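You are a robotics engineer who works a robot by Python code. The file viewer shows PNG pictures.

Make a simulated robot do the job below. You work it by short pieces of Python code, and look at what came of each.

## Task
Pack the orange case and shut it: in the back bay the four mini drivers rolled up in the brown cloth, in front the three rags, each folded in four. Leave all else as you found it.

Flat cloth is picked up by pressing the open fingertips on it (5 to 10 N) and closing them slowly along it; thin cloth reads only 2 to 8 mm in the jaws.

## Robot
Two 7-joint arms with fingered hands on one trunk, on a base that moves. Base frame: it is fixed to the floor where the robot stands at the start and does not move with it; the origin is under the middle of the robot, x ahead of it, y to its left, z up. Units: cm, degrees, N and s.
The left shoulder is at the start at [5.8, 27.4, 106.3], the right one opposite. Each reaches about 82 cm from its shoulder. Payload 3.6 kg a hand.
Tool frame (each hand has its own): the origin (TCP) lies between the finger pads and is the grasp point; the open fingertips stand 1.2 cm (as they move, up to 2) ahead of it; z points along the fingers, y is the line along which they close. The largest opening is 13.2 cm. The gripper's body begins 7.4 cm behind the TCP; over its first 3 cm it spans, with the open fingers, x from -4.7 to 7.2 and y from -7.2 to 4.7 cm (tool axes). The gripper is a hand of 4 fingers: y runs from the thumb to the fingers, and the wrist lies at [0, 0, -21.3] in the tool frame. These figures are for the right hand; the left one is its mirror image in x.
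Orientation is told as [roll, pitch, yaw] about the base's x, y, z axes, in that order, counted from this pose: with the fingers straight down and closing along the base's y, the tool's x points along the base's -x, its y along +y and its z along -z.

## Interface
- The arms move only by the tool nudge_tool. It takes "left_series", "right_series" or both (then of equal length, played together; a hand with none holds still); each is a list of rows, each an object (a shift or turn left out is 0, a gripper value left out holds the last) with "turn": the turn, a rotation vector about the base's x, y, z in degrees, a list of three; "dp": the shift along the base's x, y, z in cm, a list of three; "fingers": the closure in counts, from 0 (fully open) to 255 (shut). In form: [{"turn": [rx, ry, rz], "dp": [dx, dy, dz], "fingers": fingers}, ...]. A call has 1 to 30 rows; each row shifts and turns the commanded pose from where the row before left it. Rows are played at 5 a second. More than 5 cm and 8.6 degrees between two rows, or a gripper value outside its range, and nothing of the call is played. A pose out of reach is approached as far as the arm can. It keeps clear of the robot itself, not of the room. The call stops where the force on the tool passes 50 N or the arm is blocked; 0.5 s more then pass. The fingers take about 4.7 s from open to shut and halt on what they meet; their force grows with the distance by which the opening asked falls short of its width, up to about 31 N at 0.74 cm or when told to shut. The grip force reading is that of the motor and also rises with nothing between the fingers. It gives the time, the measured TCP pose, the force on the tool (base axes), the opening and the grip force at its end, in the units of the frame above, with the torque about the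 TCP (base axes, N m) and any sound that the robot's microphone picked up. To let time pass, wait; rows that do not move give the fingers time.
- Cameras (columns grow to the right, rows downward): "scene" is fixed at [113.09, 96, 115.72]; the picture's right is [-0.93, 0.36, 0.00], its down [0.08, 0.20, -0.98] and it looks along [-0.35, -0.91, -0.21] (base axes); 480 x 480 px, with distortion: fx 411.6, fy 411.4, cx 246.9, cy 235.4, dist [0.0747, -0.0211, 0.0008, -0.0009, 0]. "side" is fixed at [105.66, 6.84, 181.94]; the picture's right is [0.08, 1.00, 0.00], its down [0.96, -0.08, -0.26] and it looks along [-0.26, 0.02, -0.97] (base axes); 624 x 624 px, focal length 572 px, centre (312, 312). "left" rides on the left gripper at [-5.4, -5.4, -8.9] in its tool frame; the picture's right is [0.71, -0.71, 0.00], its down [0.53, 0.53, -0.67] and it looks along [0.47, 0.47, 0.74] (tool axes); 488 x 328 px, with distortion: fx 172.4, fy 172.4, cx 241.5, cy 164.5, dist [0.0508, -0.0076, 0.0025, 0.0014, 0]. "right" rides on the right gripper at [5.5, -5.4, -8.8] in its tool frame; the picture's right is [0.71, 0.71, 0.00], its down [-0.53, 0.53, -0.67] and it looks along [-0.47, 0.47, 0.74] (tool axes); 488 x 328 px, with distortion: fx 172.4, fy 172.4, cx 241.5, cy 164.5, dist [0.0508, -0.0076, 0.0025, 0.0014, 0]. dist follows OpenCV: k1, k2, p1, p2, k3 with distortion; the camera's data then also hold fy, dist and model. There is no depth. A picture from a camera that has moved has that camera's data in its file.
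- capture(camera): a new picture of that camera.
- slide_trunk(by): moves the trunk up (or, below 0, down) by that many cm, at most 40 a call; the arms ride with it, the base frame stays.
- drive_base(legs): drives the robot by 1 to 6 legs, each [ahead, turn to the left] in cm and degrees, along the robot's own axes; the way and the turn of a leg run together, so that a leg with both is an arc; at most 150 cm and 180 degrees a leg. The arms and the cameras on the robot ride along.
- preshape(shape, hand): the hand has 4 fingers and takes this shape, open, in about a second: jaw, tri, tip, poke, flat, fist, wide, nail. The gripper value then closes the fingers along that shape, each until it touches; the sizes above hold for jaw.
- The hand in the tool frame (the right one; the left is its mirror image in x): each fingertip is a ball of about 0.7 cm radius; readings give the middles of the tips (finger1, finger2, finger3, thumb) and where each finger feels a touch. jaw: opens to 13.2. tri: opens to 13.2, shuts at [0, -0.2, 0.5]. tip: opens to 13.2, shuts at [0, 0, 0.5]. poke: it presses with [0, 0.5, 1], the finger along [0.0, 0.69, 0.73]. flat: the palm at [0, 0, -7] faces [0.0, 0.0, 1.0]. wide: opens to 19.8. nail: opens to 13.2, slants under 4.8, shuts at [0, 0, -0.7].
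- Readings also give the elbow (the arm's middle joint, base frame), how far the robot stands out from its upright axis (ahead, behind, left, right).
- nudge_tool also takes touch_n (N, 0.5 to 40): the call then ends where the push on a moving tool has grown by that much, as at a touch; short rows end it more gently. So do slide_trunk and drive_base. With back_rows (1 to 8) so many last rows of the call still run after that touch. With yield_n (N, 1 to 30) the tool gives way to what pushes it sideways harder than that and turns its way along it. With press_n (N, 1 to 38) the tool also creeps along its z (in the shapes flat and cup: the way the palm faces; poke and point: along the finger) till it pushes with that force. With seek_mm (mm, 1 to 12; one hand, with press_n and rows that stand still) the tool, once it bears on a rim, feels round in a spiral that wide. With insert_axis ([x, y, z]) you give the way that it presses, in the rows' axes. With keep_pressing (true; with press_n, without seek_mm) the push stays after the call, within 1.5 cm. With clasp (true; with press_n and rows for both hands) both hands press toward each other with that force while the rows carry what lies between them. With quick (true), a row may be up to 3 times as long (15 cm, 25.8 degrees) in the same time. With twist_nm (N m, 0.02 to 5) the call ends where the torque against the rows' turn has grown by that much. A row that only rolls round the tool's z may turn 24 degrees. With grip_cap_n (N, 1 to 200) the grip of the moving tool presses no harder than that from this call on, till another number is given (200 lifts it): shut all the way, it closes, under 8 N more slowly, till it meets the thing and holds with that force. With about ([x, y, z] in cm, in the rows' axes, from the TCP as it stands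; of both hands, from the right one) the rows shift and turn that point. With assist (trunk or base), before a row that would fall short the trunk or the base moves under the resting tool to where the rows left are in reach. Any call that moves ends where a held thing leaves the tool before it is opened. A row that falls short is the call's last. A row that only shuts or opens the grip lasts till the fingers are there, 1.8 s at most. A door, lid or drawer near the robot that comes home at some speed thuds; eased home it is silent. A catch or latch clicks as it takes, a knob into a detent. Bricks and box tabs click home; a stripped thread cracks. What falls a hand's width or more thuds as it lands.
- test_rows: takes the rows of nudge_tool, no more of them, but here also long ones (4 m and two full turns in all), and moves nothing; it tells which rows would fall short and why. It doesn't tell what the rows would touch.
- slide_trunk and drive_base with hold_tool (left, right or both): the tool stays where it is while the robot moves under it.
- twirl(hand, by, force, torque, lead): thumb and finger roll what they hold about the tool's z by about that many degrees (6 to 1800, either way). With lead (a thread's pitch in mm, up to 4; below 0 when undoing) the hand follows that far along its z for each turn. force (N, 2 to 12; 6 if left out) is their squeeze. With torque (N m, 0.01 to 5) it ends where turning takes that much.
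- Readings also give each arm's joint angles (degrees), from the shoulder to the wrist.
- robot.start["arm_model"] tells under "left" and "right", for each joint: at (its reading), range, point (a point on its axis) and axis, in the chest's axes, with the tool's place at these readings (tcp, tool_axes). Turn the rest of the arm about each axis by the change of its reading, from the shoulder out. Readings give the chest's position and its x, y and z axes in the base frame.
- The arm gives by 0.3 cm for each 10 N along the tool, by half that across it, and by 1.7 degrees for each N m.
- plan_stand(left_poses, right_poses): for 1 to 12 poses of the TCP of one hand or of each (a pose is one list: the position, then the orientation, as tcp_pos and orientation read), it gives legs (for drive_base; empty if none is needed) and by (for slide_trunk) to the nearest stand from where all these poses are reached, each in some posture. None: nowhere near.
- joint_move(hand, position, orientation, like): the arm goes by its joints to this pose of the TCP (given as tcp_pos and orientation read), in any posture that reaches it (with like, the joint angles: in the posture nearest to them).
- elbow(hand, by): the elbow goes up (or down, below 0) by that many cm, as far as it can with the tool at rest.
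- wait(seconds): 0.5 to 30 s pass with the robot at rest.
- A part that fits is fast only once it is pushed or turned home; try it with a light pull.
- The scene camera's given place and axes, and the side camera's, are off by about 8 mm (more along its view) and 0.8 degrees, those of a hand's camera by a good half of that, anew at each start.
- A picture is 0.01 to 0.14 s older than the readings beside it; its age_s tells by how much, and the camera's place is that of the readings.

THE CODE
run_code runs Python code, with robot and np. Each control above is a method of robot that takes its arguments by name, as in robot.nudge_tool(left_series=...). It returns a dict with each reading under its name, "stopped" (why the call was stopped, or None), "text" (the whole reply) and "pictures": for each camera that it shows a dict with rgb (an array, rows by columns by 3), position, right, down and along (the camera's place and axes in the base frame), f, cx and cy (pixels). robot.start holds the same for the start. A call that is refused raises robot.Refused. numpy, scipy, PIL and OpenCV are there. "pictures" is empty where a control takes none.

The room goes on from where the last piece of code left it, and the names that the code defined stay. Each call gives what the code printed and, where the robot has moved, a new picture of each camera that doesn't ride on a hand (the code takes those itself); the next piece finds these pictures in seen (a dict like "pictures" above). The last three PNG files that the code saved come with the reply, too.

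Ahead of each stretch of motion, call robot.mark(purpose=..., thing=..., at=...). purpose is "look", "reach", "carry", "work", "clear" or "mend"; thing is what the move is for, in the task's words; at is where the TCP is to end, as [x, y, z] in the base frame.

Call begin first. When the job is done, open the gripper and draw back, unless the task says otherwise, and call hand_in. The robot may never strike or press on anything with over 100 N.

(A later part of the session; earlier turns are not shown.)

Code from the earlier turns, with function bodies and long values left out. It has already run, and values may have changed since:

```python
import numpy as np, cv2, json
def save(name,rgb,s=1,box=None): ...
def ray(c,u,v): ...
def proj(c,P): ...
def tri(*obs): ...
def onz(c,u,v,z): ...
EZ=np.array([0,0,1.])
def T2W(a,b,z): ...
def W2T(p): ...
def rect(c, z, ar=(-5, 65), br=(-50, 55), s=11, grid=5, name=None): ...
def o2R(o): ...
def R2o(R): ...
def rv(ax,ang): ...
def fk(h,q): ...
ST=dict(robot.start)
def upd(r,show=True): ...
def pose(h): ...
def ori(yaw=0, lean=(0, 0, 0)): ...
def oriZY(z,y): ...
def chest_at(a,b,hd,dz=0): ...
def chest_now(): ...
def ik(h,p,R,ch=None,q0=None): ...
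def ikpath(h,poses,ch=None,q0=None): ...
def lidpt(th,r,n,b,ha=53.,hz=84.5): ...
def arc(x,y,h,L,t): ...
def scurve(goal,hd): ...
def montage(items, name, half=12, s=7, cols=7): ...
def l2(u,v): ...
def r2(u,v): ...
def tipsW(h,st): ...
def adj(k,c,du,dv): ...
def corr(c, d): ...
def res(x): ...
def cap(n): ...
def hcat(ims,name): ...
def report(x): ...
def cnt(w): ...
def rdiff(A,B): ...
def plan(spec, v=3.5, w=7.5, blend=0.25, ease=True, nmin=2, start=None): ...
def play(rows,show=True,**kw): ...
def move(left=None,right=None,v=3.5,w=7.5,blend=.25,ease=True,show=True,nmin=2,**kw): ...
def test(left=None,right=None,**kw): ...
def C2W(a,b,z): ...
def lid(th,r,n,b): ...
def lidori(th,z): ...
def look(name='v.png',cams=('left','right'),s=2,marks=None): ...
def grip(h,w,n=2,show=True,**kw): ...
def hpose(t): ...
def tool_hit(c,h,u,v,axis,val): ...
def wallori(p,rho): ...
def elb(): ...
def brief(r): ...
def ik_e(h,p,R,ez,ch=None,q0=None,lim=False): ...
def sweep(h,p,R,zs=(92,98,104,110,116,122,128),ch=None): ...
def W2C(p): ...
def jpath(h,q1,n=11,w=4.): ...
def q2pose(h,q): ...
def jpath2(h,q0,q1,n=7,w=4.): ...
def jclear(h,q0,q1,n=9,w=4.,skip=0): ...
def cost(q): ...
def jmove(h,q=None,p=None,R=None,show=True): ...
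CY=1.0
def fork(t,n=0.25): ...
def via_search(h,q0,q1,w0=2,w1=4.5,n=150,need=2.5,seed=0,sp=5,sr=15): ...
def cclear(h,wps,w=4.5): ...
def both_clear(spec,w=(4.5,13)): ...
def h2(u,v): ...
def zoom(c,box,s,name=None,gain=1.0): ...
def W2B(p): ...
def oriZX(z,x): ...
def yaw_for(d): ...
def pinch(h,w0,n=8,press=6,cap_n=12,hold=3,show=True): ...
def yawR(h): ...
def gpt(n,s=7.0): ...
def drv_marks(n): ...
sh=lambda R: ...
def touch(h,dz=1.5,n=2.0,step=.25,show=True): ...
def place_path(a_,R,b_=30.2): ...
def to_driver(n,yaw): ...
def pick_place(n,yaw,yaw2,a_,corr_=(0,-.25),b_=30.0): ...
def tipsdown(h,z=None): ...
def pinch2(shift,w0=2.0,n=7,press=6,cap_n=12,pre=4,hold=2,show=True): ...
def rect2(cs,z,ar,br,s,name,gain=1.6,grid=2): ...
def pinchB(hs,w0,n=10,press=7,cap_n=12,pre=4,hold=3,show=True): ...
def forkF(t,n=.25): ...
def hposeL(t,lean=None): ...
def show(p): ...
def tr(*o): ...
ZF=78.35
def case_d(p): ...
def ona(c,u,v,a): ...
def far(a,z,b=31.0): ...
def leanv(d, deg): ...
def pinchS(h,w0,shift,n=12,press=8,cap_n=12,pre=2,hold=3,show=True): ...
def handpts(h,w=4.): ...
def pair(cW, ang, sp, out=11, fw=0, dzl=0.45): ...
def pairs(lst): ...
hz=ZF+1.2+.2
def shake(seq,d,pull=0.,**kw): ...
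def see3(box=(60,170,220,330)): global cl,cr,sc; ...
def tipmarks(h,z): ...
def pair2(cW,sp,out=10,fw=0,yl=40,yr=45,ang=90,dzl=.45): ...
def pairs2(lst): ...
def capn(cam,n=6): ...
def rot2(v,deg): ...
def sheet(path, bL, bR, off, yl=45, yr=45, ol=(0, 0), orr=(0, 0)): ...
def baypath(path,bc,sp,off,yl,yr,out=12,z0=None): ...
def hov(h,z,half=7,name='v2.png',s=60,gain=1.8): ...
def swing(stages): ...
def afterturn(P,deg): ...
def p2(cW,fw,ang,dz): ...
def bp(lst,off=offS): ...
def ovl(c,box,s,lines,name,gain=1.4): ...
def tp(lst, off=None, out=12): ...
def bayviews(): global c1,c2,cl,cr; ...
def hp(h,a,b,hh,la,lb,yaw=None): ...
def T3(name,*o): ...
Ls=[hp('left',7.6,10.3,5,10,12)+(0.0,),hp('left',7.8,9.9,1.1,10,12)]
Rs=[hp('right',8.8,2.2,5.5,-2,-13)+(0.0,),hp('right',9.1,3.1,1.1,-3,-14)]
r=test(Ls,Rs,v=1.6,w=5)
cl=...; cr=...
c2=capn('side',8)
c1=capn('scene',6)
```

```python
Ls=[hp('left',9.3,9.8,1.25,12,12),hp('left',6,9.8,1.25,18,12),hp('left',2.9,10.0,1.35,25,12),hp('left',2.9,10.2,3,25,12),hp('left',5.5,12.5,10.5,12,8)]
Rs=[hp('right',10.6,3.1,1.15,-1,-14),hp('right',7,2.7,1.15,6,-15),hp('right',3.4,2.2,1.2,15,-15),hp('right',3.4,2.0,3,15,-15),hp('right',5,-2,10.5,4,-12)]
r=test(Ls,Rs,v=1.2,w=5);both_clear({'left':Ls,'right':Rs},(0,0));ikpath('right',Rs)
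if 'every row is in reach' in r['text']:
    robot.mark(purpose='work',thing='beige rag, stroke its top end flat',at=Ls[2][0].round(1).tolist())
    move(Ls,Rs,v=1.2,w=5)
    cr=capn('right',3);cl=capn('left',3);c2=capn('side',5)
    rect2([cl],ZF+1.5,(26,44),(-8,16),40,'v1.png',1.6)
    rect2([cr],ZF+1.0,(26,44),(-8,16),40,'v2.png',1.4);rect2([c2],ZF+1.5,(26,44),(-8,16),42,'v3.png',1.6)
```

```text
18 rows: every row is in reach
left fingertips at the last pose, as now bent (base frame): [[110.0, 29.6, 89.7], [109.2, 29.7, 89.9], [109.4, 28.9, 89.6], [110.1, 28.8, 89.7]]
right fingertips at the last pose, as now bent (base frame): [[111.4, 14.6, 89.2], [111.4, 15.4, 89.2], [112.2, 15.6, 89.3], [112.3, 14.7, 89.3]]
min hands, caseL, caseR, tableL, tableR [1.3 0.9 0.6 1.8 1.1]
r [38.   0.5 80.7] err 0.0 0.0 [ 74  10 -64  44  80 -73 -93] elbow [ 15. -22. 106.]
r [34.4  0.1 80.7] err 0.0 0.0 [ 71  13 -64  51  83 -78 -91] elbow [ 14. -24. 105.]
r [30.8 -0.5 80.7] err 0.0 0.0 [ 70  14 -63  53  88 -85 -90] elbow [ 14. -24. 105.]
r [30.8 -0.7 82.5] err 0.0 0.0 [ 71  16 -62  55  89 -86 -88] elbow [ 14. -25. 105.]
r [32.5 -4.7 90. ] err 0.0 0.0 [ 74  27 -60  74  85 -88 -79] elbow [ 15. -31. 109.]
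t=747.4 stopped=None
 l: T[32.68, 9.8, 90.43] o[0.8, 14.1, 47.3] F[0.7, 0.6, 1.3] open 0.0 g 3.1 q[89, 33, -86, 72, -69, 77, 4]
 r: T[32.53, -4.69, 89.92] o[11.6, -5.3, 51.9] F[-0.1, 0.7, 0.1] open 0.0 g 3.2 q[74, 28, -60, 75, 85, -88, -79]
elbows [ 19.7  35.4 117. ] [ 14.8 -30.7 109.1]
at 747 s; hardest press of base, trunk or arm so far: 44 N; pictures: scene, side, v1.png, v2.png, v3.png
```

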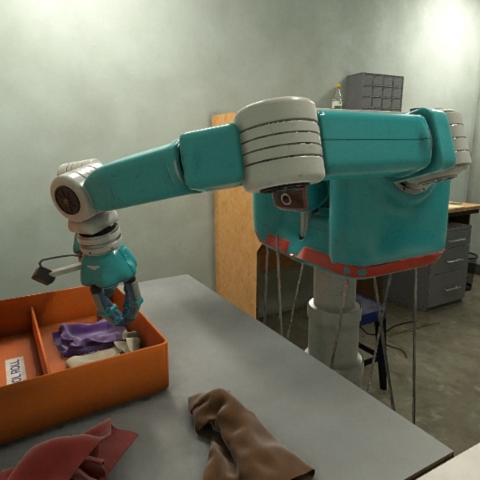

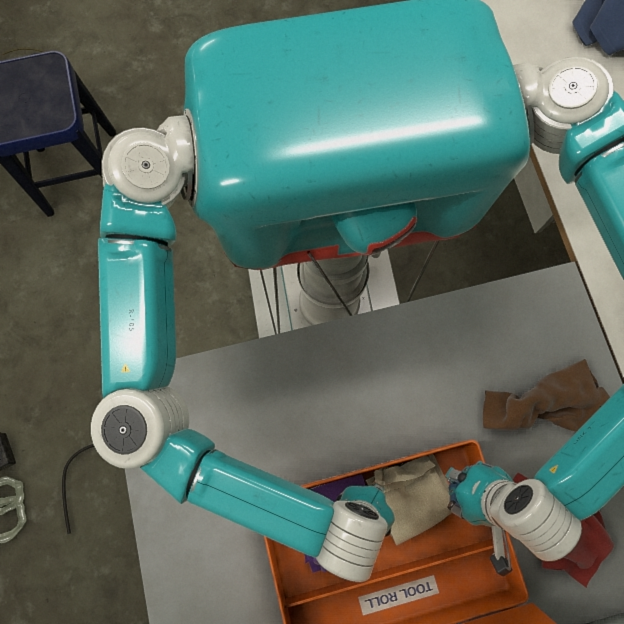

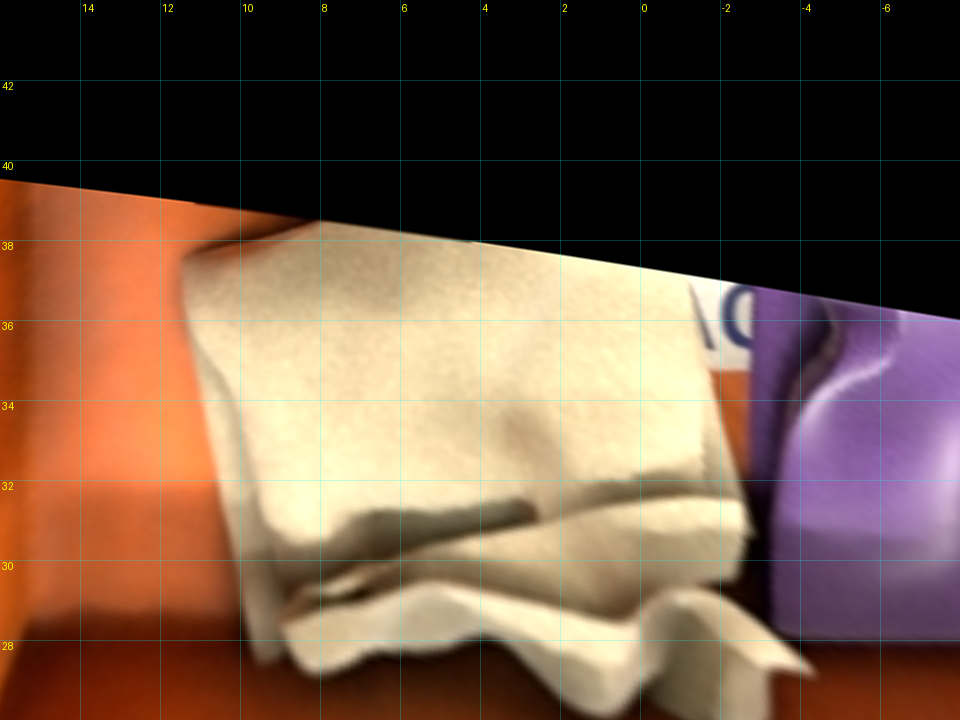

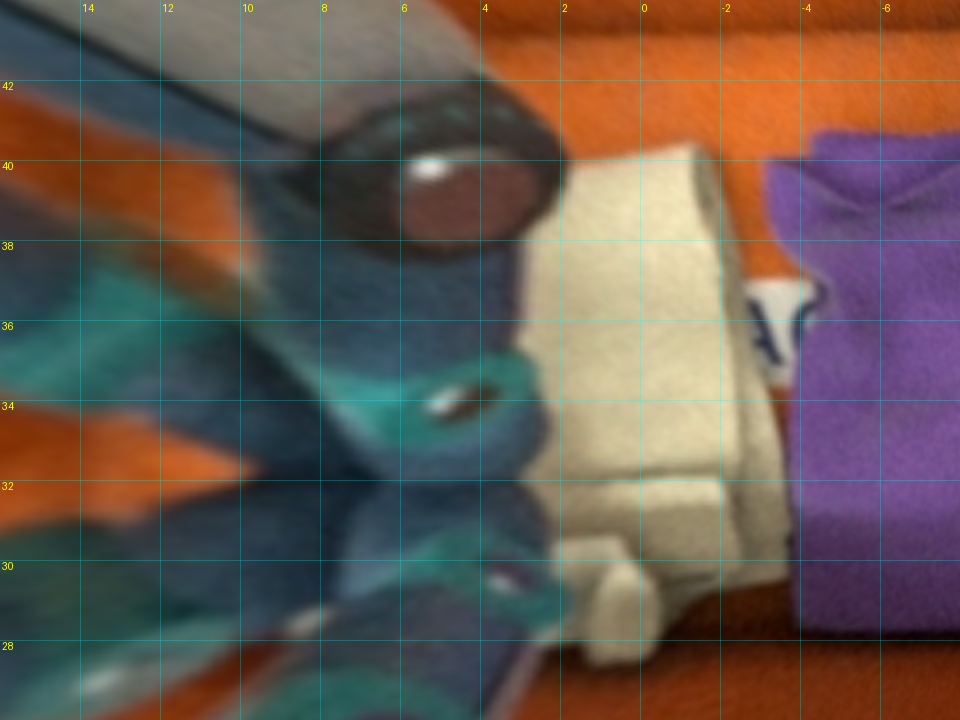

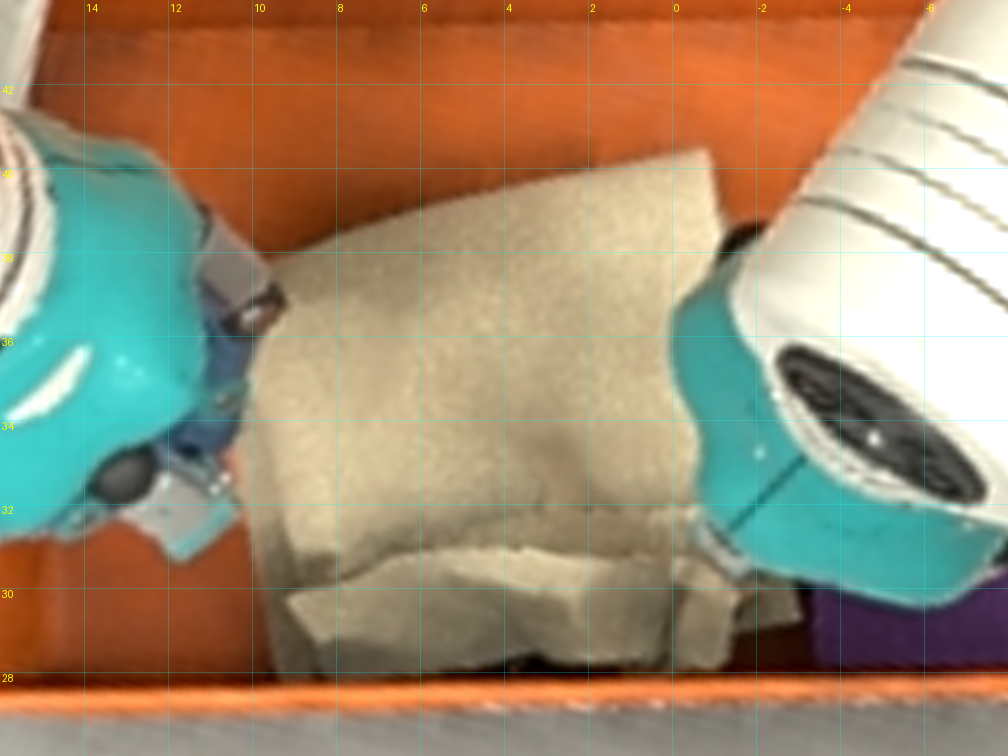

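```python
c1=capn('scene',8);cl=capn('left',5);cr=capn('right',5)
zoom(c1,(55,315,155,380),10,'v1.png',1.5);zoom(cl,(220,0,400,150),6,'v2.png',1.5);zoom(cr,(170,60,320,180),7,'v3.png',1.5)
```

```text
at 747 s; hardest press of base, trunk or arm so far: 44 N; pictures: v1.png, v2.png, v3.png
```

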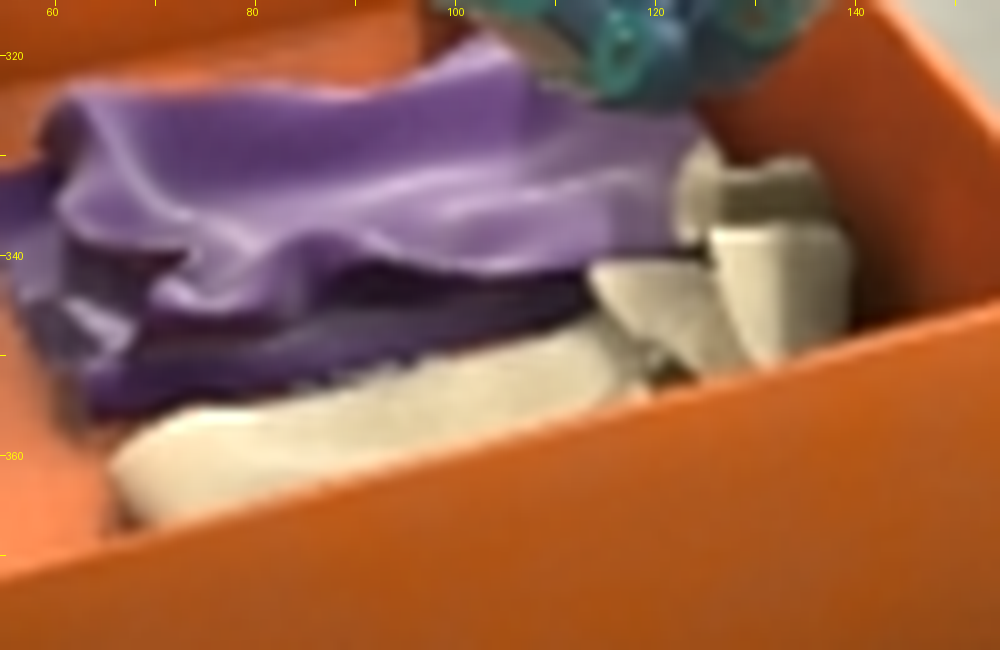

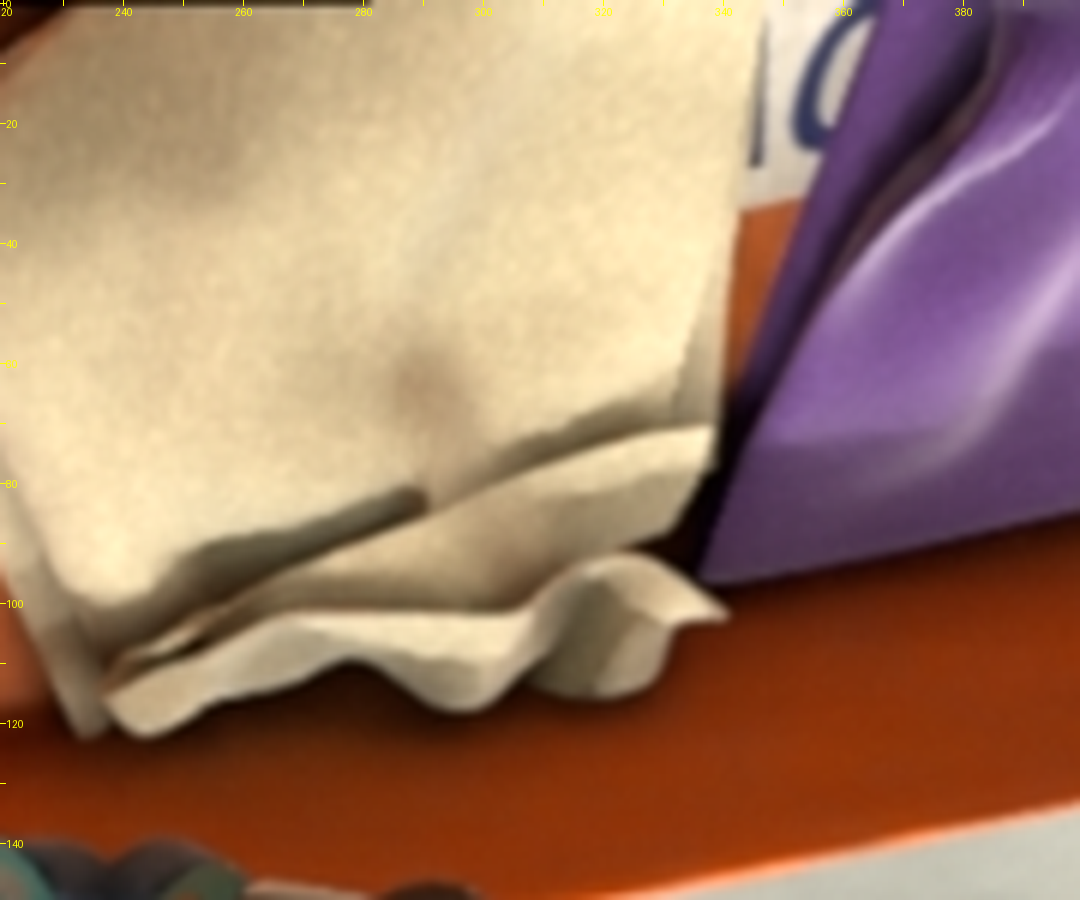

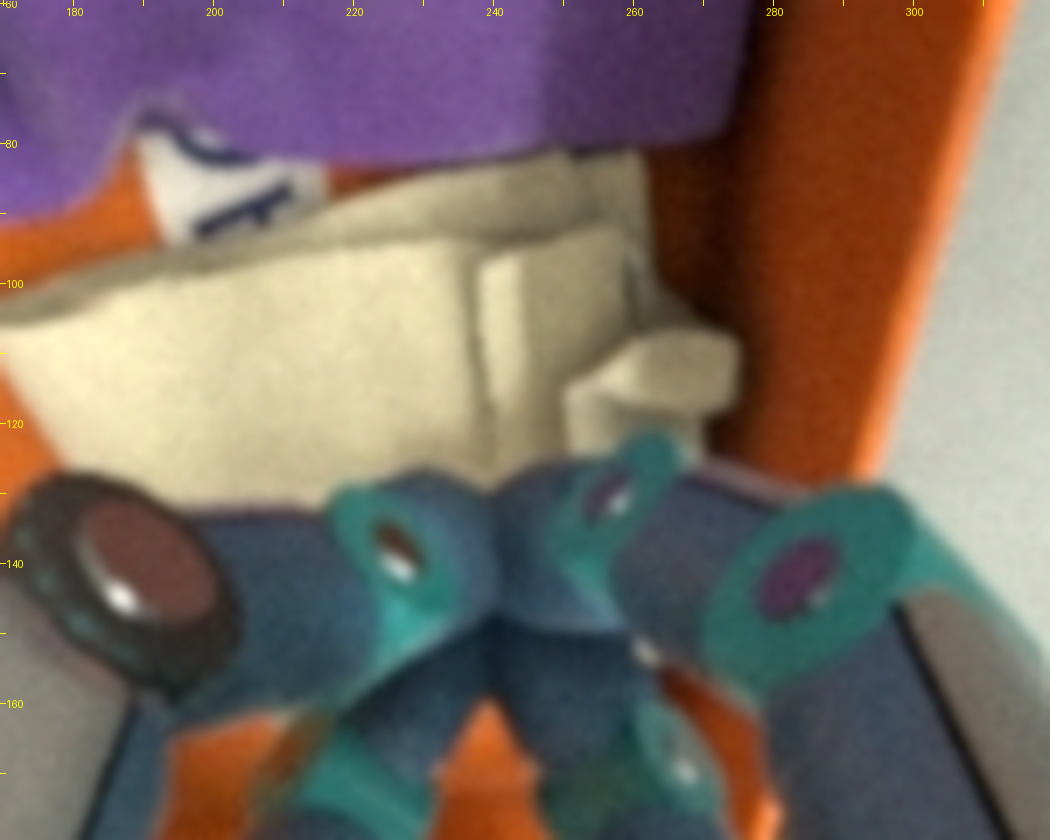

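```python
for w in(0,1.5,3,5,7,9,10,12):
    H=handpts('left',w);i=np.argsort(-H[:,2])[:4];print(w,H[i[0]].round(2))
```

```text
0 [0.  0.7 0.5 0.7]
1.5 [0.   1.45 0.5  0.7 ]
3 [0.  2.2 0.5 0.7]
5 [0.  3.2 0.5 0.7]
7 [0.  4.2 0.5 0.7]
9 [0.  5.2 0.5 0.7]
10 [0.  5.7 0.5 0.7]
12 [0.  6.7 0.5 0.7]
at 747 s; hardest press of base, trunk or arm so far: 44 N; pictures: none, as the robot has not moved
```

```python
def lp(a,b,hh,la,yaw): return (C2W(a,b,hz+.225+hh),ori(yaw+CY,leanv((1,0),la)))
Ls=[lp(6.2,8.5,6,12,49)+(1.5,),lp(6.4,6.6,1.3,12,53)]
Rs=[(T2W(27,-11,95),ori(42,leanv((0,-1),10)),3.0),(T2W(21,-15,96),ori(42,leanv((0,-1),8)))]
r=test(Ls,Rs,v=2,w=5);both_clear({'left':Ls,'right':Rs},(1.5,3))
pe,Re=lp(6.55,6.6,.75,4,45);H=handpts('left',9.9);print('end clearance',[round(case_d(pe+Re@q[:3])-q[3],1) for q in H])
ikpath('left',[Ls[-1],lp(9.5,6.6,.6,12,45),(pe,Re)])
if 'every row is in reach' in r['text']:
    robot.mark(purpose='work',thing='beige rag, smooth its top end flat',at=pe.round(1).tolist())
    move(Ls,Rs,v=2,w=5,show=False)
    d=(C2W(1,0,0)-C2W(0,0,0))
    rows=[{'dp':[0,0,0]}]*7+[{'dp':(d*3.1/8).tolist(),'turn':[0,0,-1]}]*8
    upd(robot.nudge_tool(left_series=rows,press_n=3.5));print(W2C(pose('left')[0])-[0,0,hz])
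    cl=capn('left',3);c2=capn('side',5);c1=capn('scene',5)
    zoom(cl,(100,40,400,260),3.5,'v1.png',1.6);rect2([c2],ZF+1.5,(26,44),(-8,16),42,'v2.png',1.6);zoom(c1,(45,315,155,380),9,'v3.png',1.5)
```

```text
11 rows: every row is in reach
left fingertips at the last pose, as now bent (base frame): [[111.9, 24.2, 80.6], [110.9, 24.1, 80.9], [111.3, 23.2, 80.6], [112.2, 23.4, 80.5]]
right fingertips at the last pose, as now bent (base frame): [[101.7, 2.5, 95.3], [101.6, 3.5, 95.3], [102.5, 3.6, 95.3], [102.6, 2.6, 95.4]]
min hands, caseL, caseR, tableL, tableR [ 8.3  1.5  3.4  2.  10.9]
end clearance [np.float64(1.4), np.float64(0.9), np.float64(1.8), np.float64(4.3), np.float64(1.4), np.float64(0.9), np.float64(1.8), np.float64(4.3), np.float64(3.0), np.float64(4.4), np.float64(7.2), np.float64(7.5), np.float64(11.9)]
l [33.7  4.  81.3] err 0.0 0.0 [ 85   8 -92  39 -72  80  12] elbow [ 18.  23. 111.]
l [36.8  4.  80.6] err 0.5 1.5 [ 84  -4 -91  11 -72  83 -12] elbow [ 16.  18. 109.]
l [33.9  4.  80.7] err 0.0 0.0 [ 86  14 -94  53 -79  71  14] elbow [ 19.  26. 112.]
t=753.3 stopped=None
 l: T[35.59, 4.08, 80.77] o[9.8, 7.0, 58.5] F[0.3, 0.9, 4.0] open 1.56 g 0.0 q[85, -3, -92, 15, -72, 85, -6]
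 r: T[20.99, -15.0, 95.97] o[6.2, -5.7, 50.5] F[0.0, 0.5, -0.2] open 3.22 g 0.0 q[68, 54, -54, 117, 89, -93, -61]
  left hand out of reach, approached as far as the arm can: row 13 (row 13: the arm is stretched; short by 0.3 cm and 1.0 degrees)
elbows [ 15.8  17.9 109. ] [  8.7 -43.8 112.1]
[8.26157717 6.68879839 1.02      ]
at 753 s; hardest press of base, trunk or arm so far: 44 N; pictures: scene, side, v1.png, v2.png, v3.png
```

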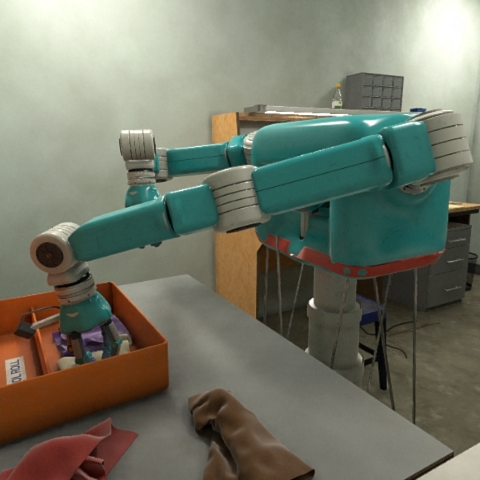

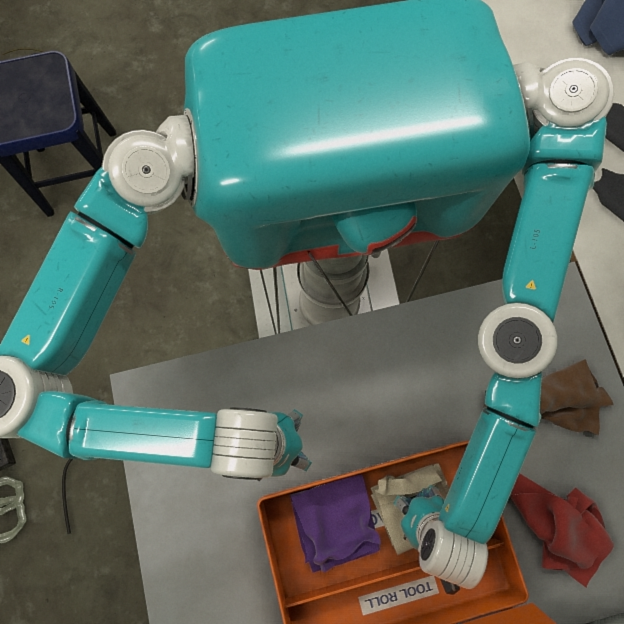

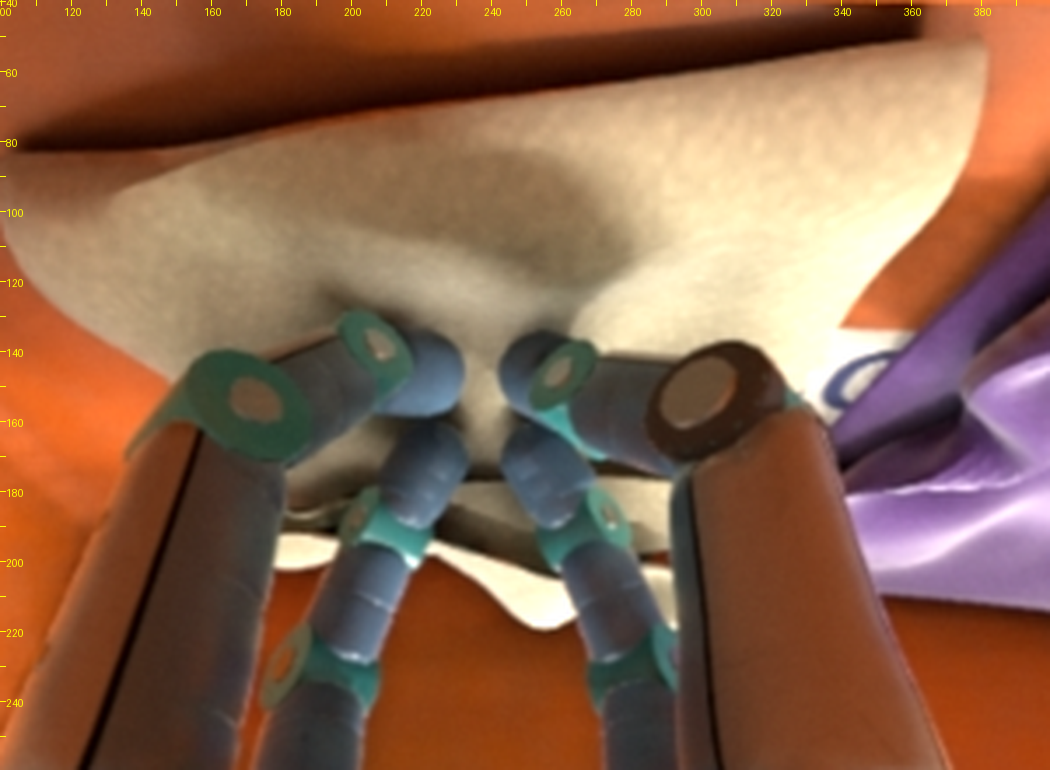

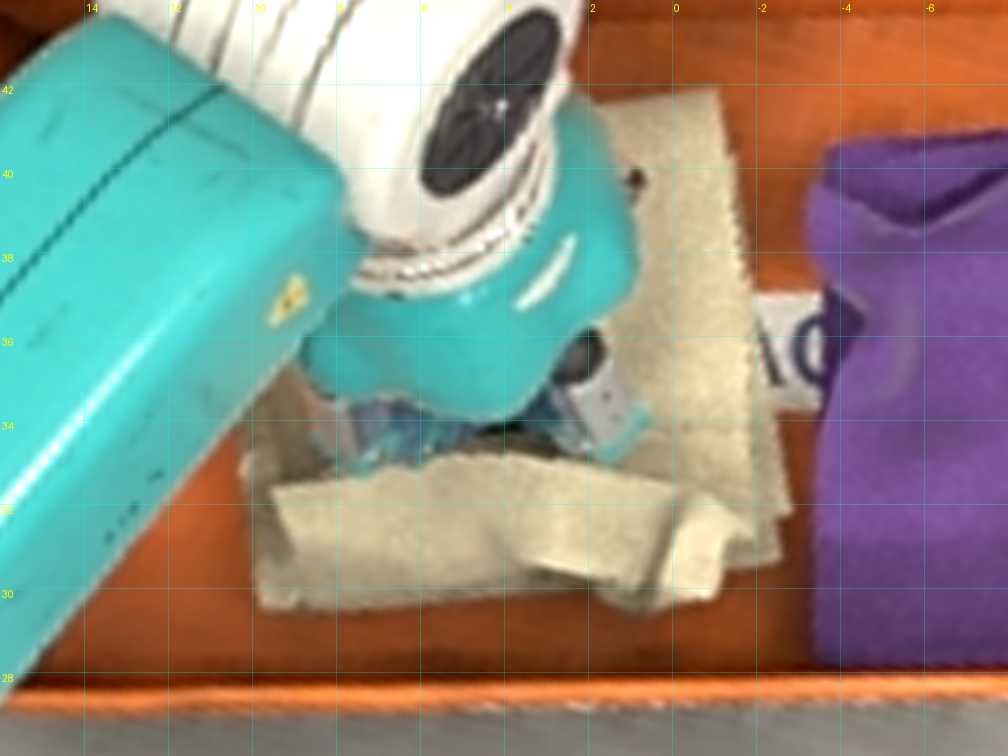

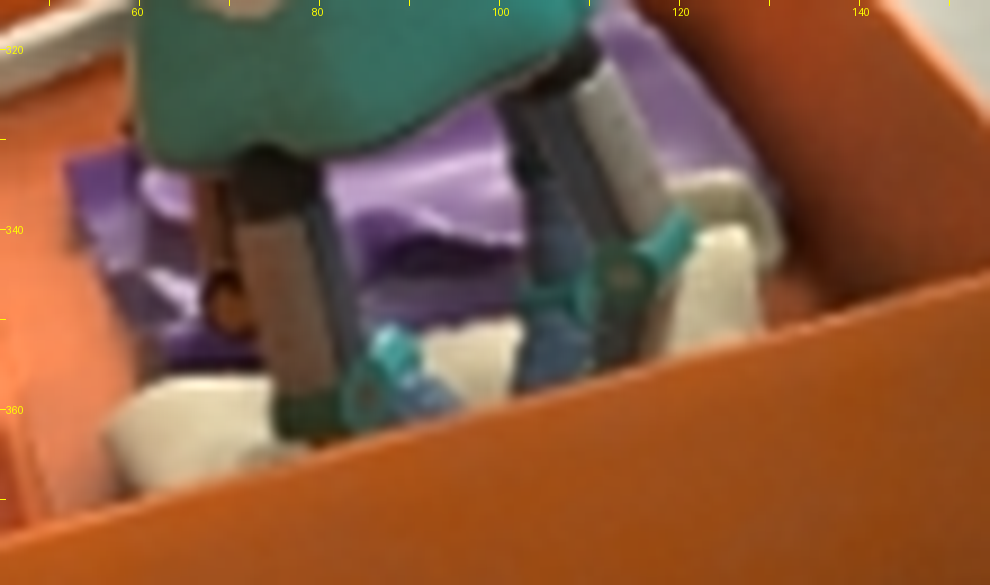

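```python
bdir=C2W(0,1,0)-C2W(0,0,0);n=15
rows=[{'dp':(-d*2.6/n+EZ*0.0).tolist(),'turn':(-bdir*7.0/n).tolist(),'fingers':cnt(1.56+(8.9-1.56)*(k+1)/n)} for k in range(n)]+[{'dp':[0,0,0]}]*3
print(robot.test_rows(left_series=rows)['text'][:200])
upd(robot.nudge_tool(left_series=rows,press_n=3.5));print(W2C(pose('left')[0])-[0,0,hz],[ (W2C(q)-[0,0,ZF]).round(1) for q in tipsW('left',ST)])
cl=capn('left',3);c2=capn('side',5);c1=capn('scene',5)
zoom(cl,(100,40,400,260),3.5,'v1.png',1.6);rect2([c2],ZF+1.5,(26,44),(-8,16),42,'v2.png',1.6);zoom(c1,(45,315,155,380),9,'v3.png',1.5)
```

```text
every row is in reach
left fingertips at the last pose, as now bent (base frame): [[111.8, 24.8, 80.1], [109.8, 24.4, 80.1], [110.3, 22.5, 80.1], [112.2, 22.9, 80.0]]
t=757.4 stopped=None
 l: T[33.02, 3.99, 80.9] o[4.6, 2.6, 57.9] F[0.8, 0.7, 1.4] open 6.03 g 4.5 q[87, 14, -95, 55, -77, 72, 18]
 r: T[21.01, -15.01, 95.96] o[6.2, -5.6, 50.5] F[0.0, 0.4, -0.1] open 3.22 g 0.1 q[68, 54, -54, 117, 89, -93, -61]
  left_mean force: [0.82, 0.64, 2.14]
  right_mean force: [0.01, 0.43, -0.16]
elbows [ 19.1  25.7 112.4] [  8.7 -43.8 112.1]
[5.68310076 6.64022461 1.15      ] [array([8. , 9.3, 2. ]), array([3.4, 8.7, 2.5]), array([3.7, 4.4, 2.3]), array([8.4, 4.2, 1.9])]
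at 758 s; hardest press of base, trunk or arm so far: 44 N; pictures: scene, side, v1.png, v2.png, v3.png
```

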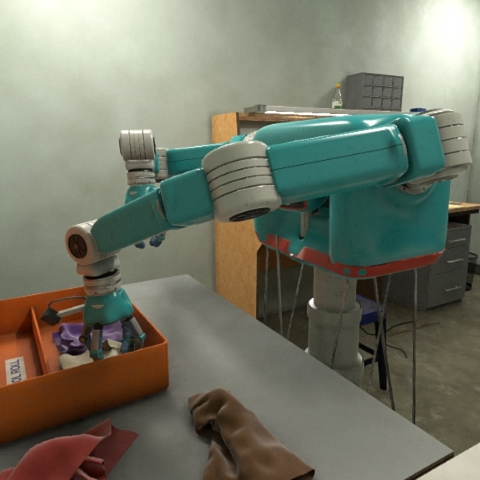

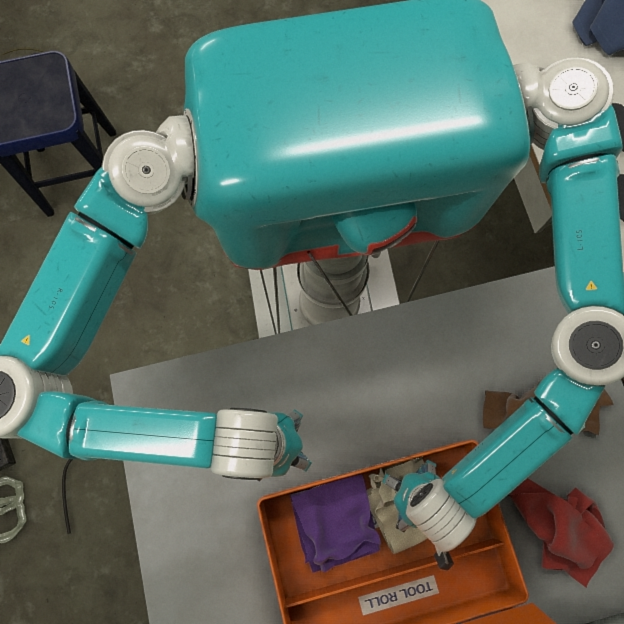

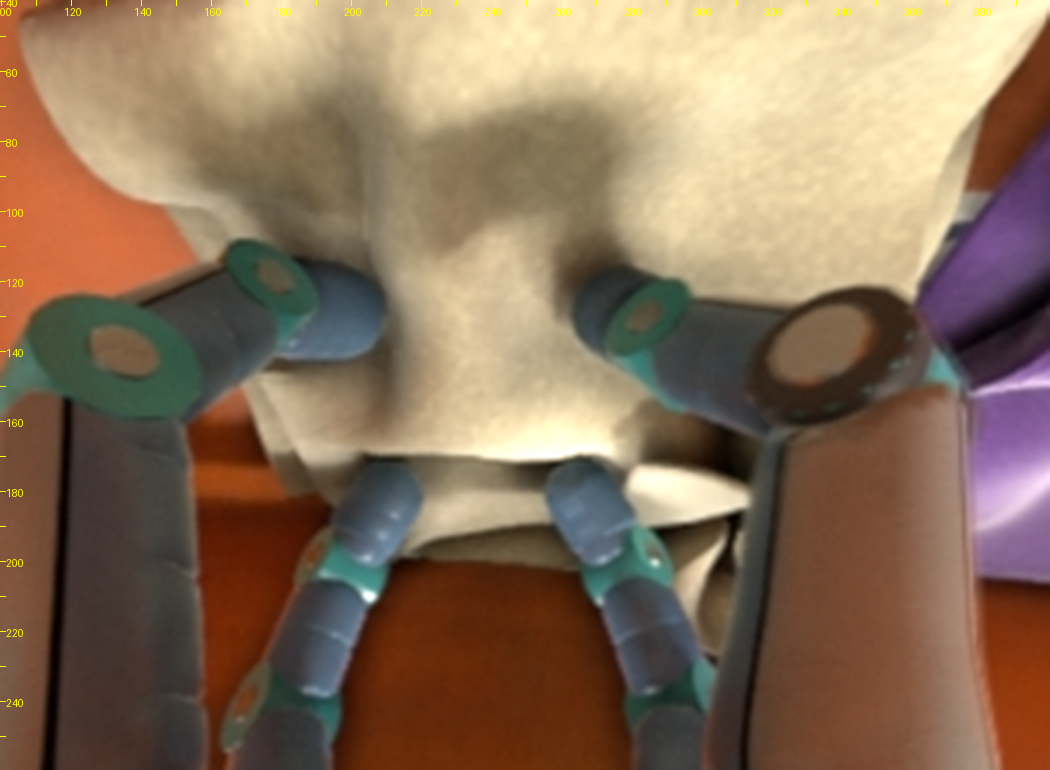

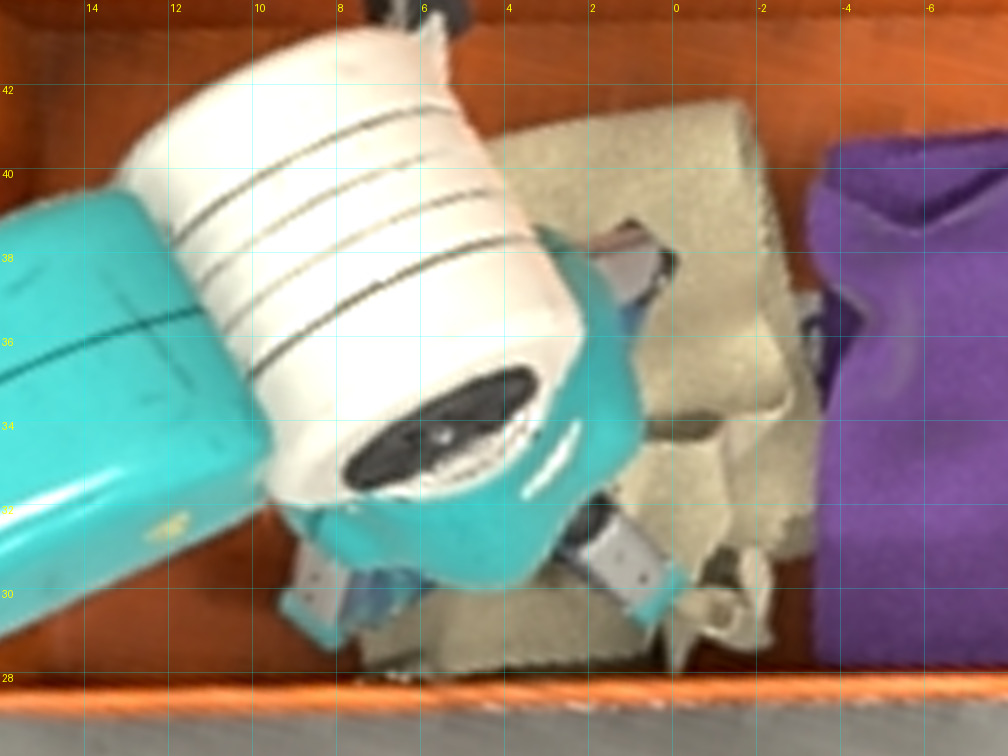

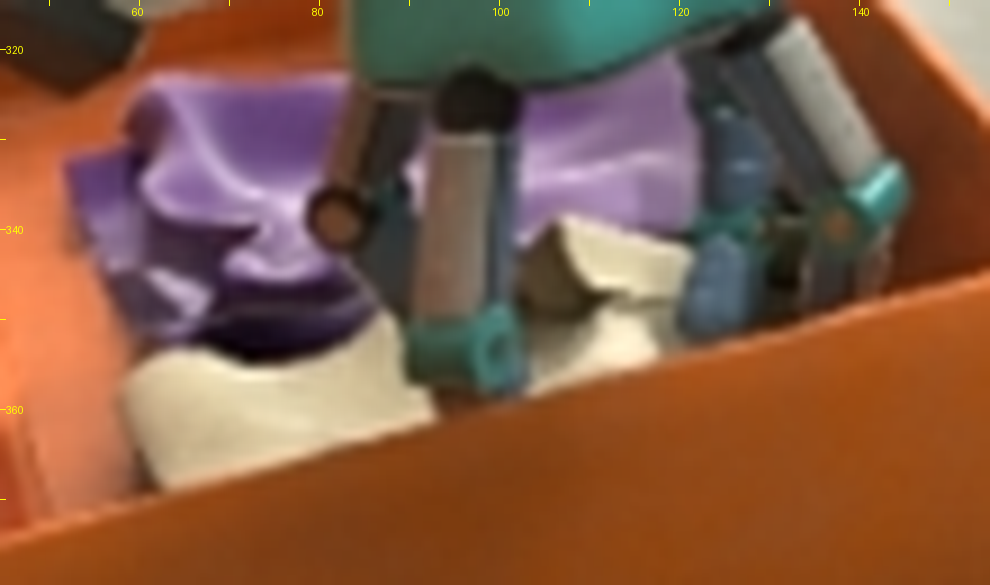

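```python
p0,R0_=pose('left')
robot.mark(purpose='clear',thing='beige rag',at=(p0+EZ*10).round(1).tolist())
upd(robot.nudge_tool(left_series=[{'dp':[0,0,.2]},{'dp':[0,0,.2]},{'dp':[0,0,.1]},{'dp':[0,0,0]},{'dp':[0,0,0]},{'dp':[0,0,0]}]))
move(left=[(p0+EZ*4+d*.3,R0_),(C2W(6.5,12.5,hz+11.5),ori(45,leanv((0.4,1),8)))],v=2,w=5)
cl=capn('left',4);c2=capn('side',6);c1=capn('scene',6)
zoom(cl,(220,0,420,160),5,'v1.png',1.6);rect2([c2],ZF+1.5,(26,44),(-8,16),42,'v2.png',1.6);zoom(c1,(45,315,155,380),9,'v3.png',1.5)
```

```text
t=759.7 stopped=None
 l: T[33.01, 4.04, 81.35] o[4.8, 2.2, 58.0] F[0.4, 0.8, 1.5] open 8.74 g 0.1 q[88, 14, -95, 56, -77, 73, 19]
 r: T[21.01, -15.01, 95.97] o[6.2, -5.7, 50.5] F[0.0, 0.4, -0.1] open 3.22 g 0.1 q[68, 54, -54, 117, 89, -93, -61]
  left_mean force: [0.5, 0.89, 1.52]
  right_mean force: [0.0, 0.46, -0.12]
elbows [ 19.2  25.8 112.7] [  8.7 -43.8 112.1]
t=761.8 stopped=None
 l: T[33.73, 9.89, 91.25] o[-3.3, 7.5, 54.0] F[0.7, 0.9, 1.3] open 8.81 g 0.1 q[92, 36, -89, 79, -75, 71, 17]
 r: T[21.01, -15.0, 95.96] o[6.2, -5.6, 50.5] F[0.0, 0.5, -0.2] open 3.22 g 0.0 q[68, 54, -54, 117, 89, -93, -61]
elbows [ 19.5  36.5 119. ] [  8.7 -43.8 112.1]
at 762 s; hardest press of base, trunk or arm so far: 44 N; pictures: scene, side, v1.png, v2.png, v3.png
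```

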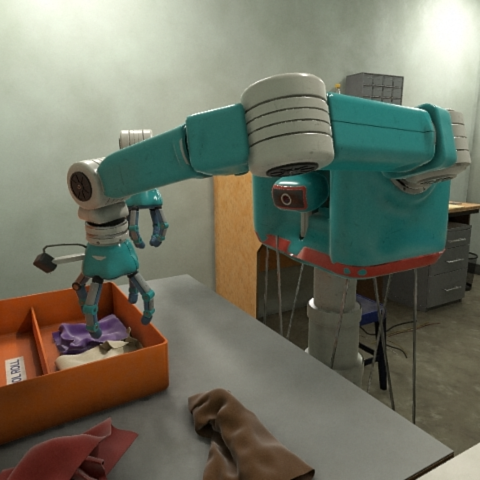

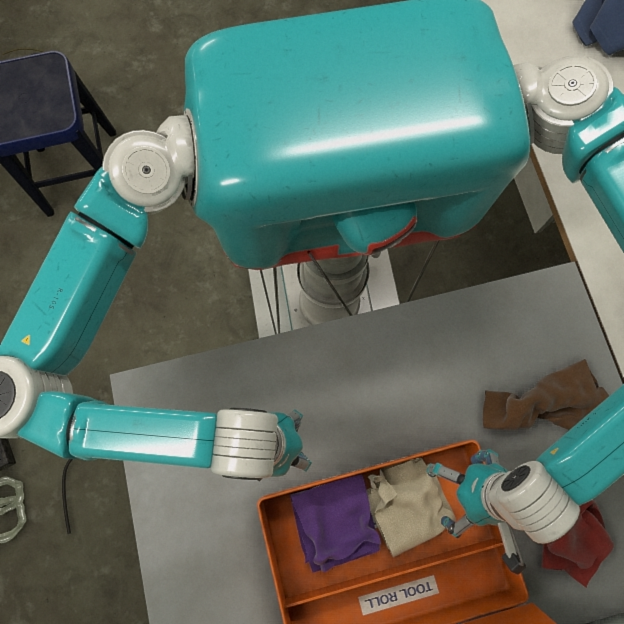

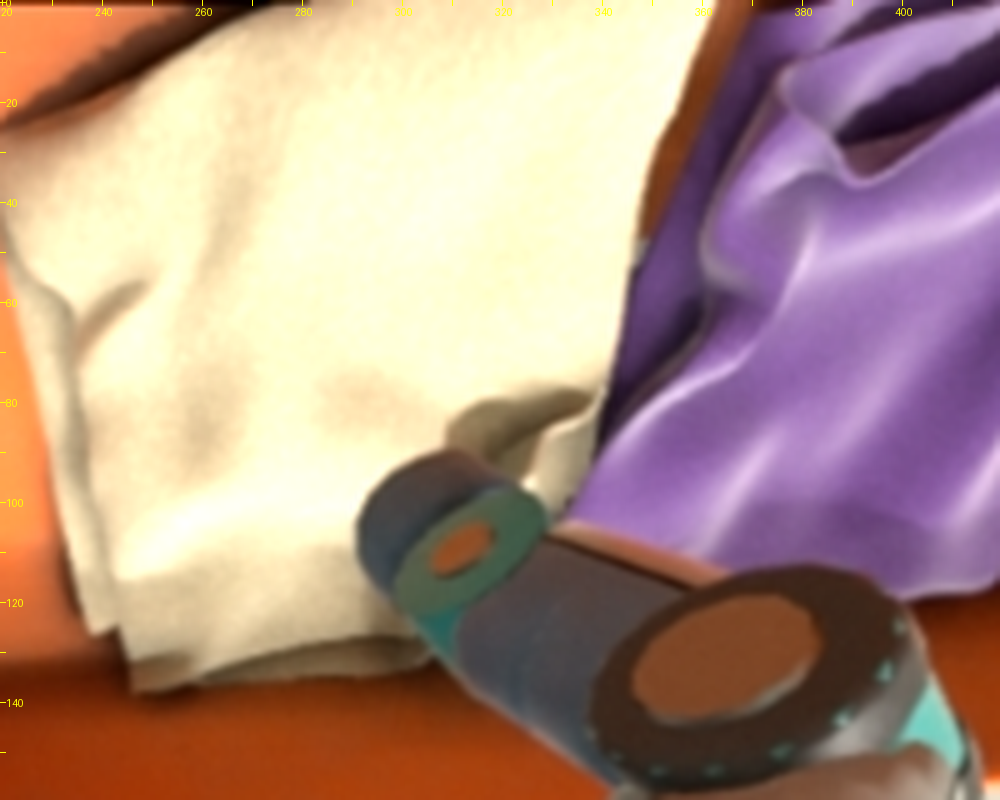

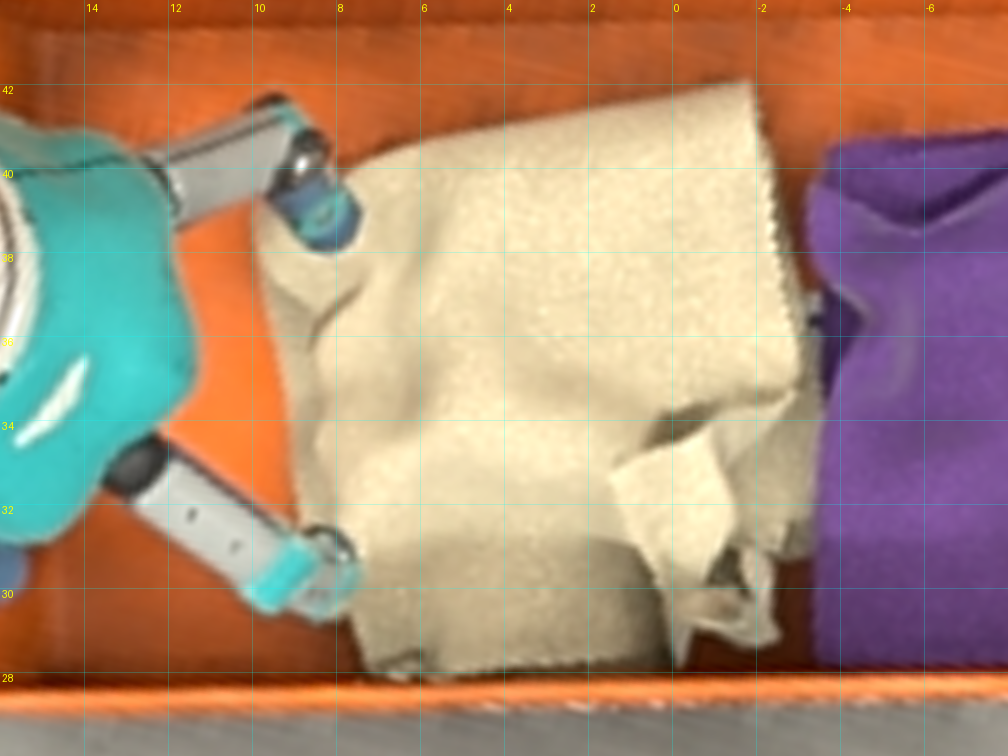

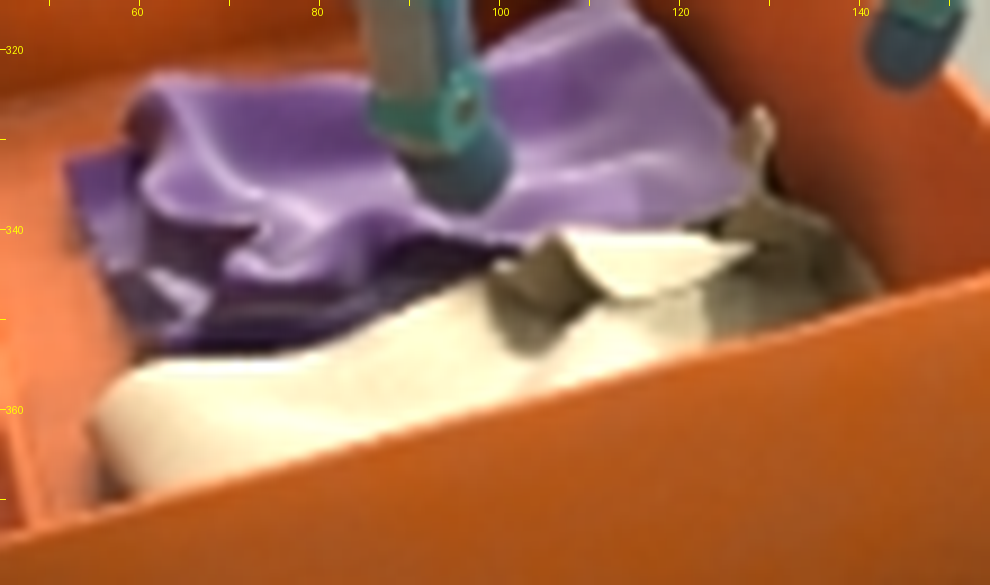

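```python
Ls=[(T2W(31,16,95),ori(45,leanv((0,1),6)),6.0),(T2W(25,21,94),ori(45)),(T2W(22.5,24,92),ori(45)),(None,None),(None,None),(None,None),(None,None)]
Rs=[(T2W(27,-6,94),ori(42,leanv((0,-1),10)),0.0),hp('right',7.3,5.2,8,2,-14),hp('right',7.4,6.7,1.6,4,-14),hp('right',5.2,3.6,1.5,9,-14),hp('right',3.0,0.3,1.7,16,-14),hp('right',3.0,-1.5,4,16,-12),hp('right',4.5,-5,11,6,-10)]
r=test(Ls,Rs,v=2,w=5);both_clear({'left':Ls,'right':Rs},(6,0));ikpath('right',[x[:2] for x in Rs])
if 'every row is in reach' in r['text']:
    robot.mark(purpose='work',thing='beige rag, flick its corner flat',at=Rs[4][0].round(1).tolist())
    move(Ls[:3],Rs[:3],v=2.6,w=6,show=False);move(right=Rs[3:],v=1.3,w=5)
    cr=capn('right',4);c2=capn('side',6);c1=capn('scene',6)
    zoom(cr,(140,40,340,240),5,'v1.png',1.5);rect2([c2],ZF+1.5,(26,44),(-8,16),42,'v2.png',1.6);zoom(c1,(45,315,155,380),9,'v3.png',1.5)
```

```text
27 rows: every row is in reach
left fingertips at the last pose, as now bent (base frame): [[100.4, 45.8, 91.5], [93.3, 44.7, 91.5], [94.4, 37.6, 91.5], [101.6, 38.7, 91.5]]
right fingertips at the last pose, as now bent (base frame): [[110.4, 10.3, 90.0], [110.0, 13.4, 90.5], [113.1, 13.8, 90.1], [113.5, 10.7, 89.6]]
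min hands, caseL, caseR, tableL, tableR [13.1  4.1  0.1 12.   1.9]
r [27. -6. 94.] err 0.0 0.0 [ 74  36 -59  97  84 -90 -63] elbow [ 14. -35. 111.]
r [34.7  2.6 87.5] err 0.0 0.0 [ 77  15 -62  59  82 -81 -82] elbow [ 15. -24. 109.]
r [34.7  4.1 81.1] err 0.0 0.0 [ 74   7 -64  45  81 -77 -89] elbow [ 14. -20. 106.]
r [32.6  0.9 81. ] err 0.0 0.0 [ 71  13 -64  53  84 -81 -88] elbow [ 14. -23. 105.]
r [30.4 -2.4 81.2] err 0.0 0.0 [ 69  17 -62  56  88 -87 -89] elbow [ 14. -26. 105.]
r [30.5 -4.2 83.5] err 0.0 0.0 [ 70  20 -62  60  89 -90 -87] elbow [ 14. -27. 106.]
r [32.  -7.7 90.5] err 0.0 0.0 [ 73  31 -59  76  86 -91 -80] elbow [ 14. -32. 109.]
t=769.1 stopped=None
 l: T[22.53, 23.99, 91.99] o[-0.2, 0.0, 54.1] F[0.6, 0.5, 1.1] open 6.16 g 0.0 q[94, 64, -95, 121, -86, 69, 32]
 r: T[32.1, -7.71, 90.63] o[11.8, -2.1, 51.8] F[-0.2, 0.3, 0.0] open 0.0 g 3.4 q[73, 30, -58, 75, 86, -92, -80]
elbows [ 13.3  49.7 123.3] [ 14.4 -32.2 109.3]
at 769 s; hardest press of base, trunk or arm so far: 44 N; pictures: scene, side, v1.png, v2.png, v3.png
```

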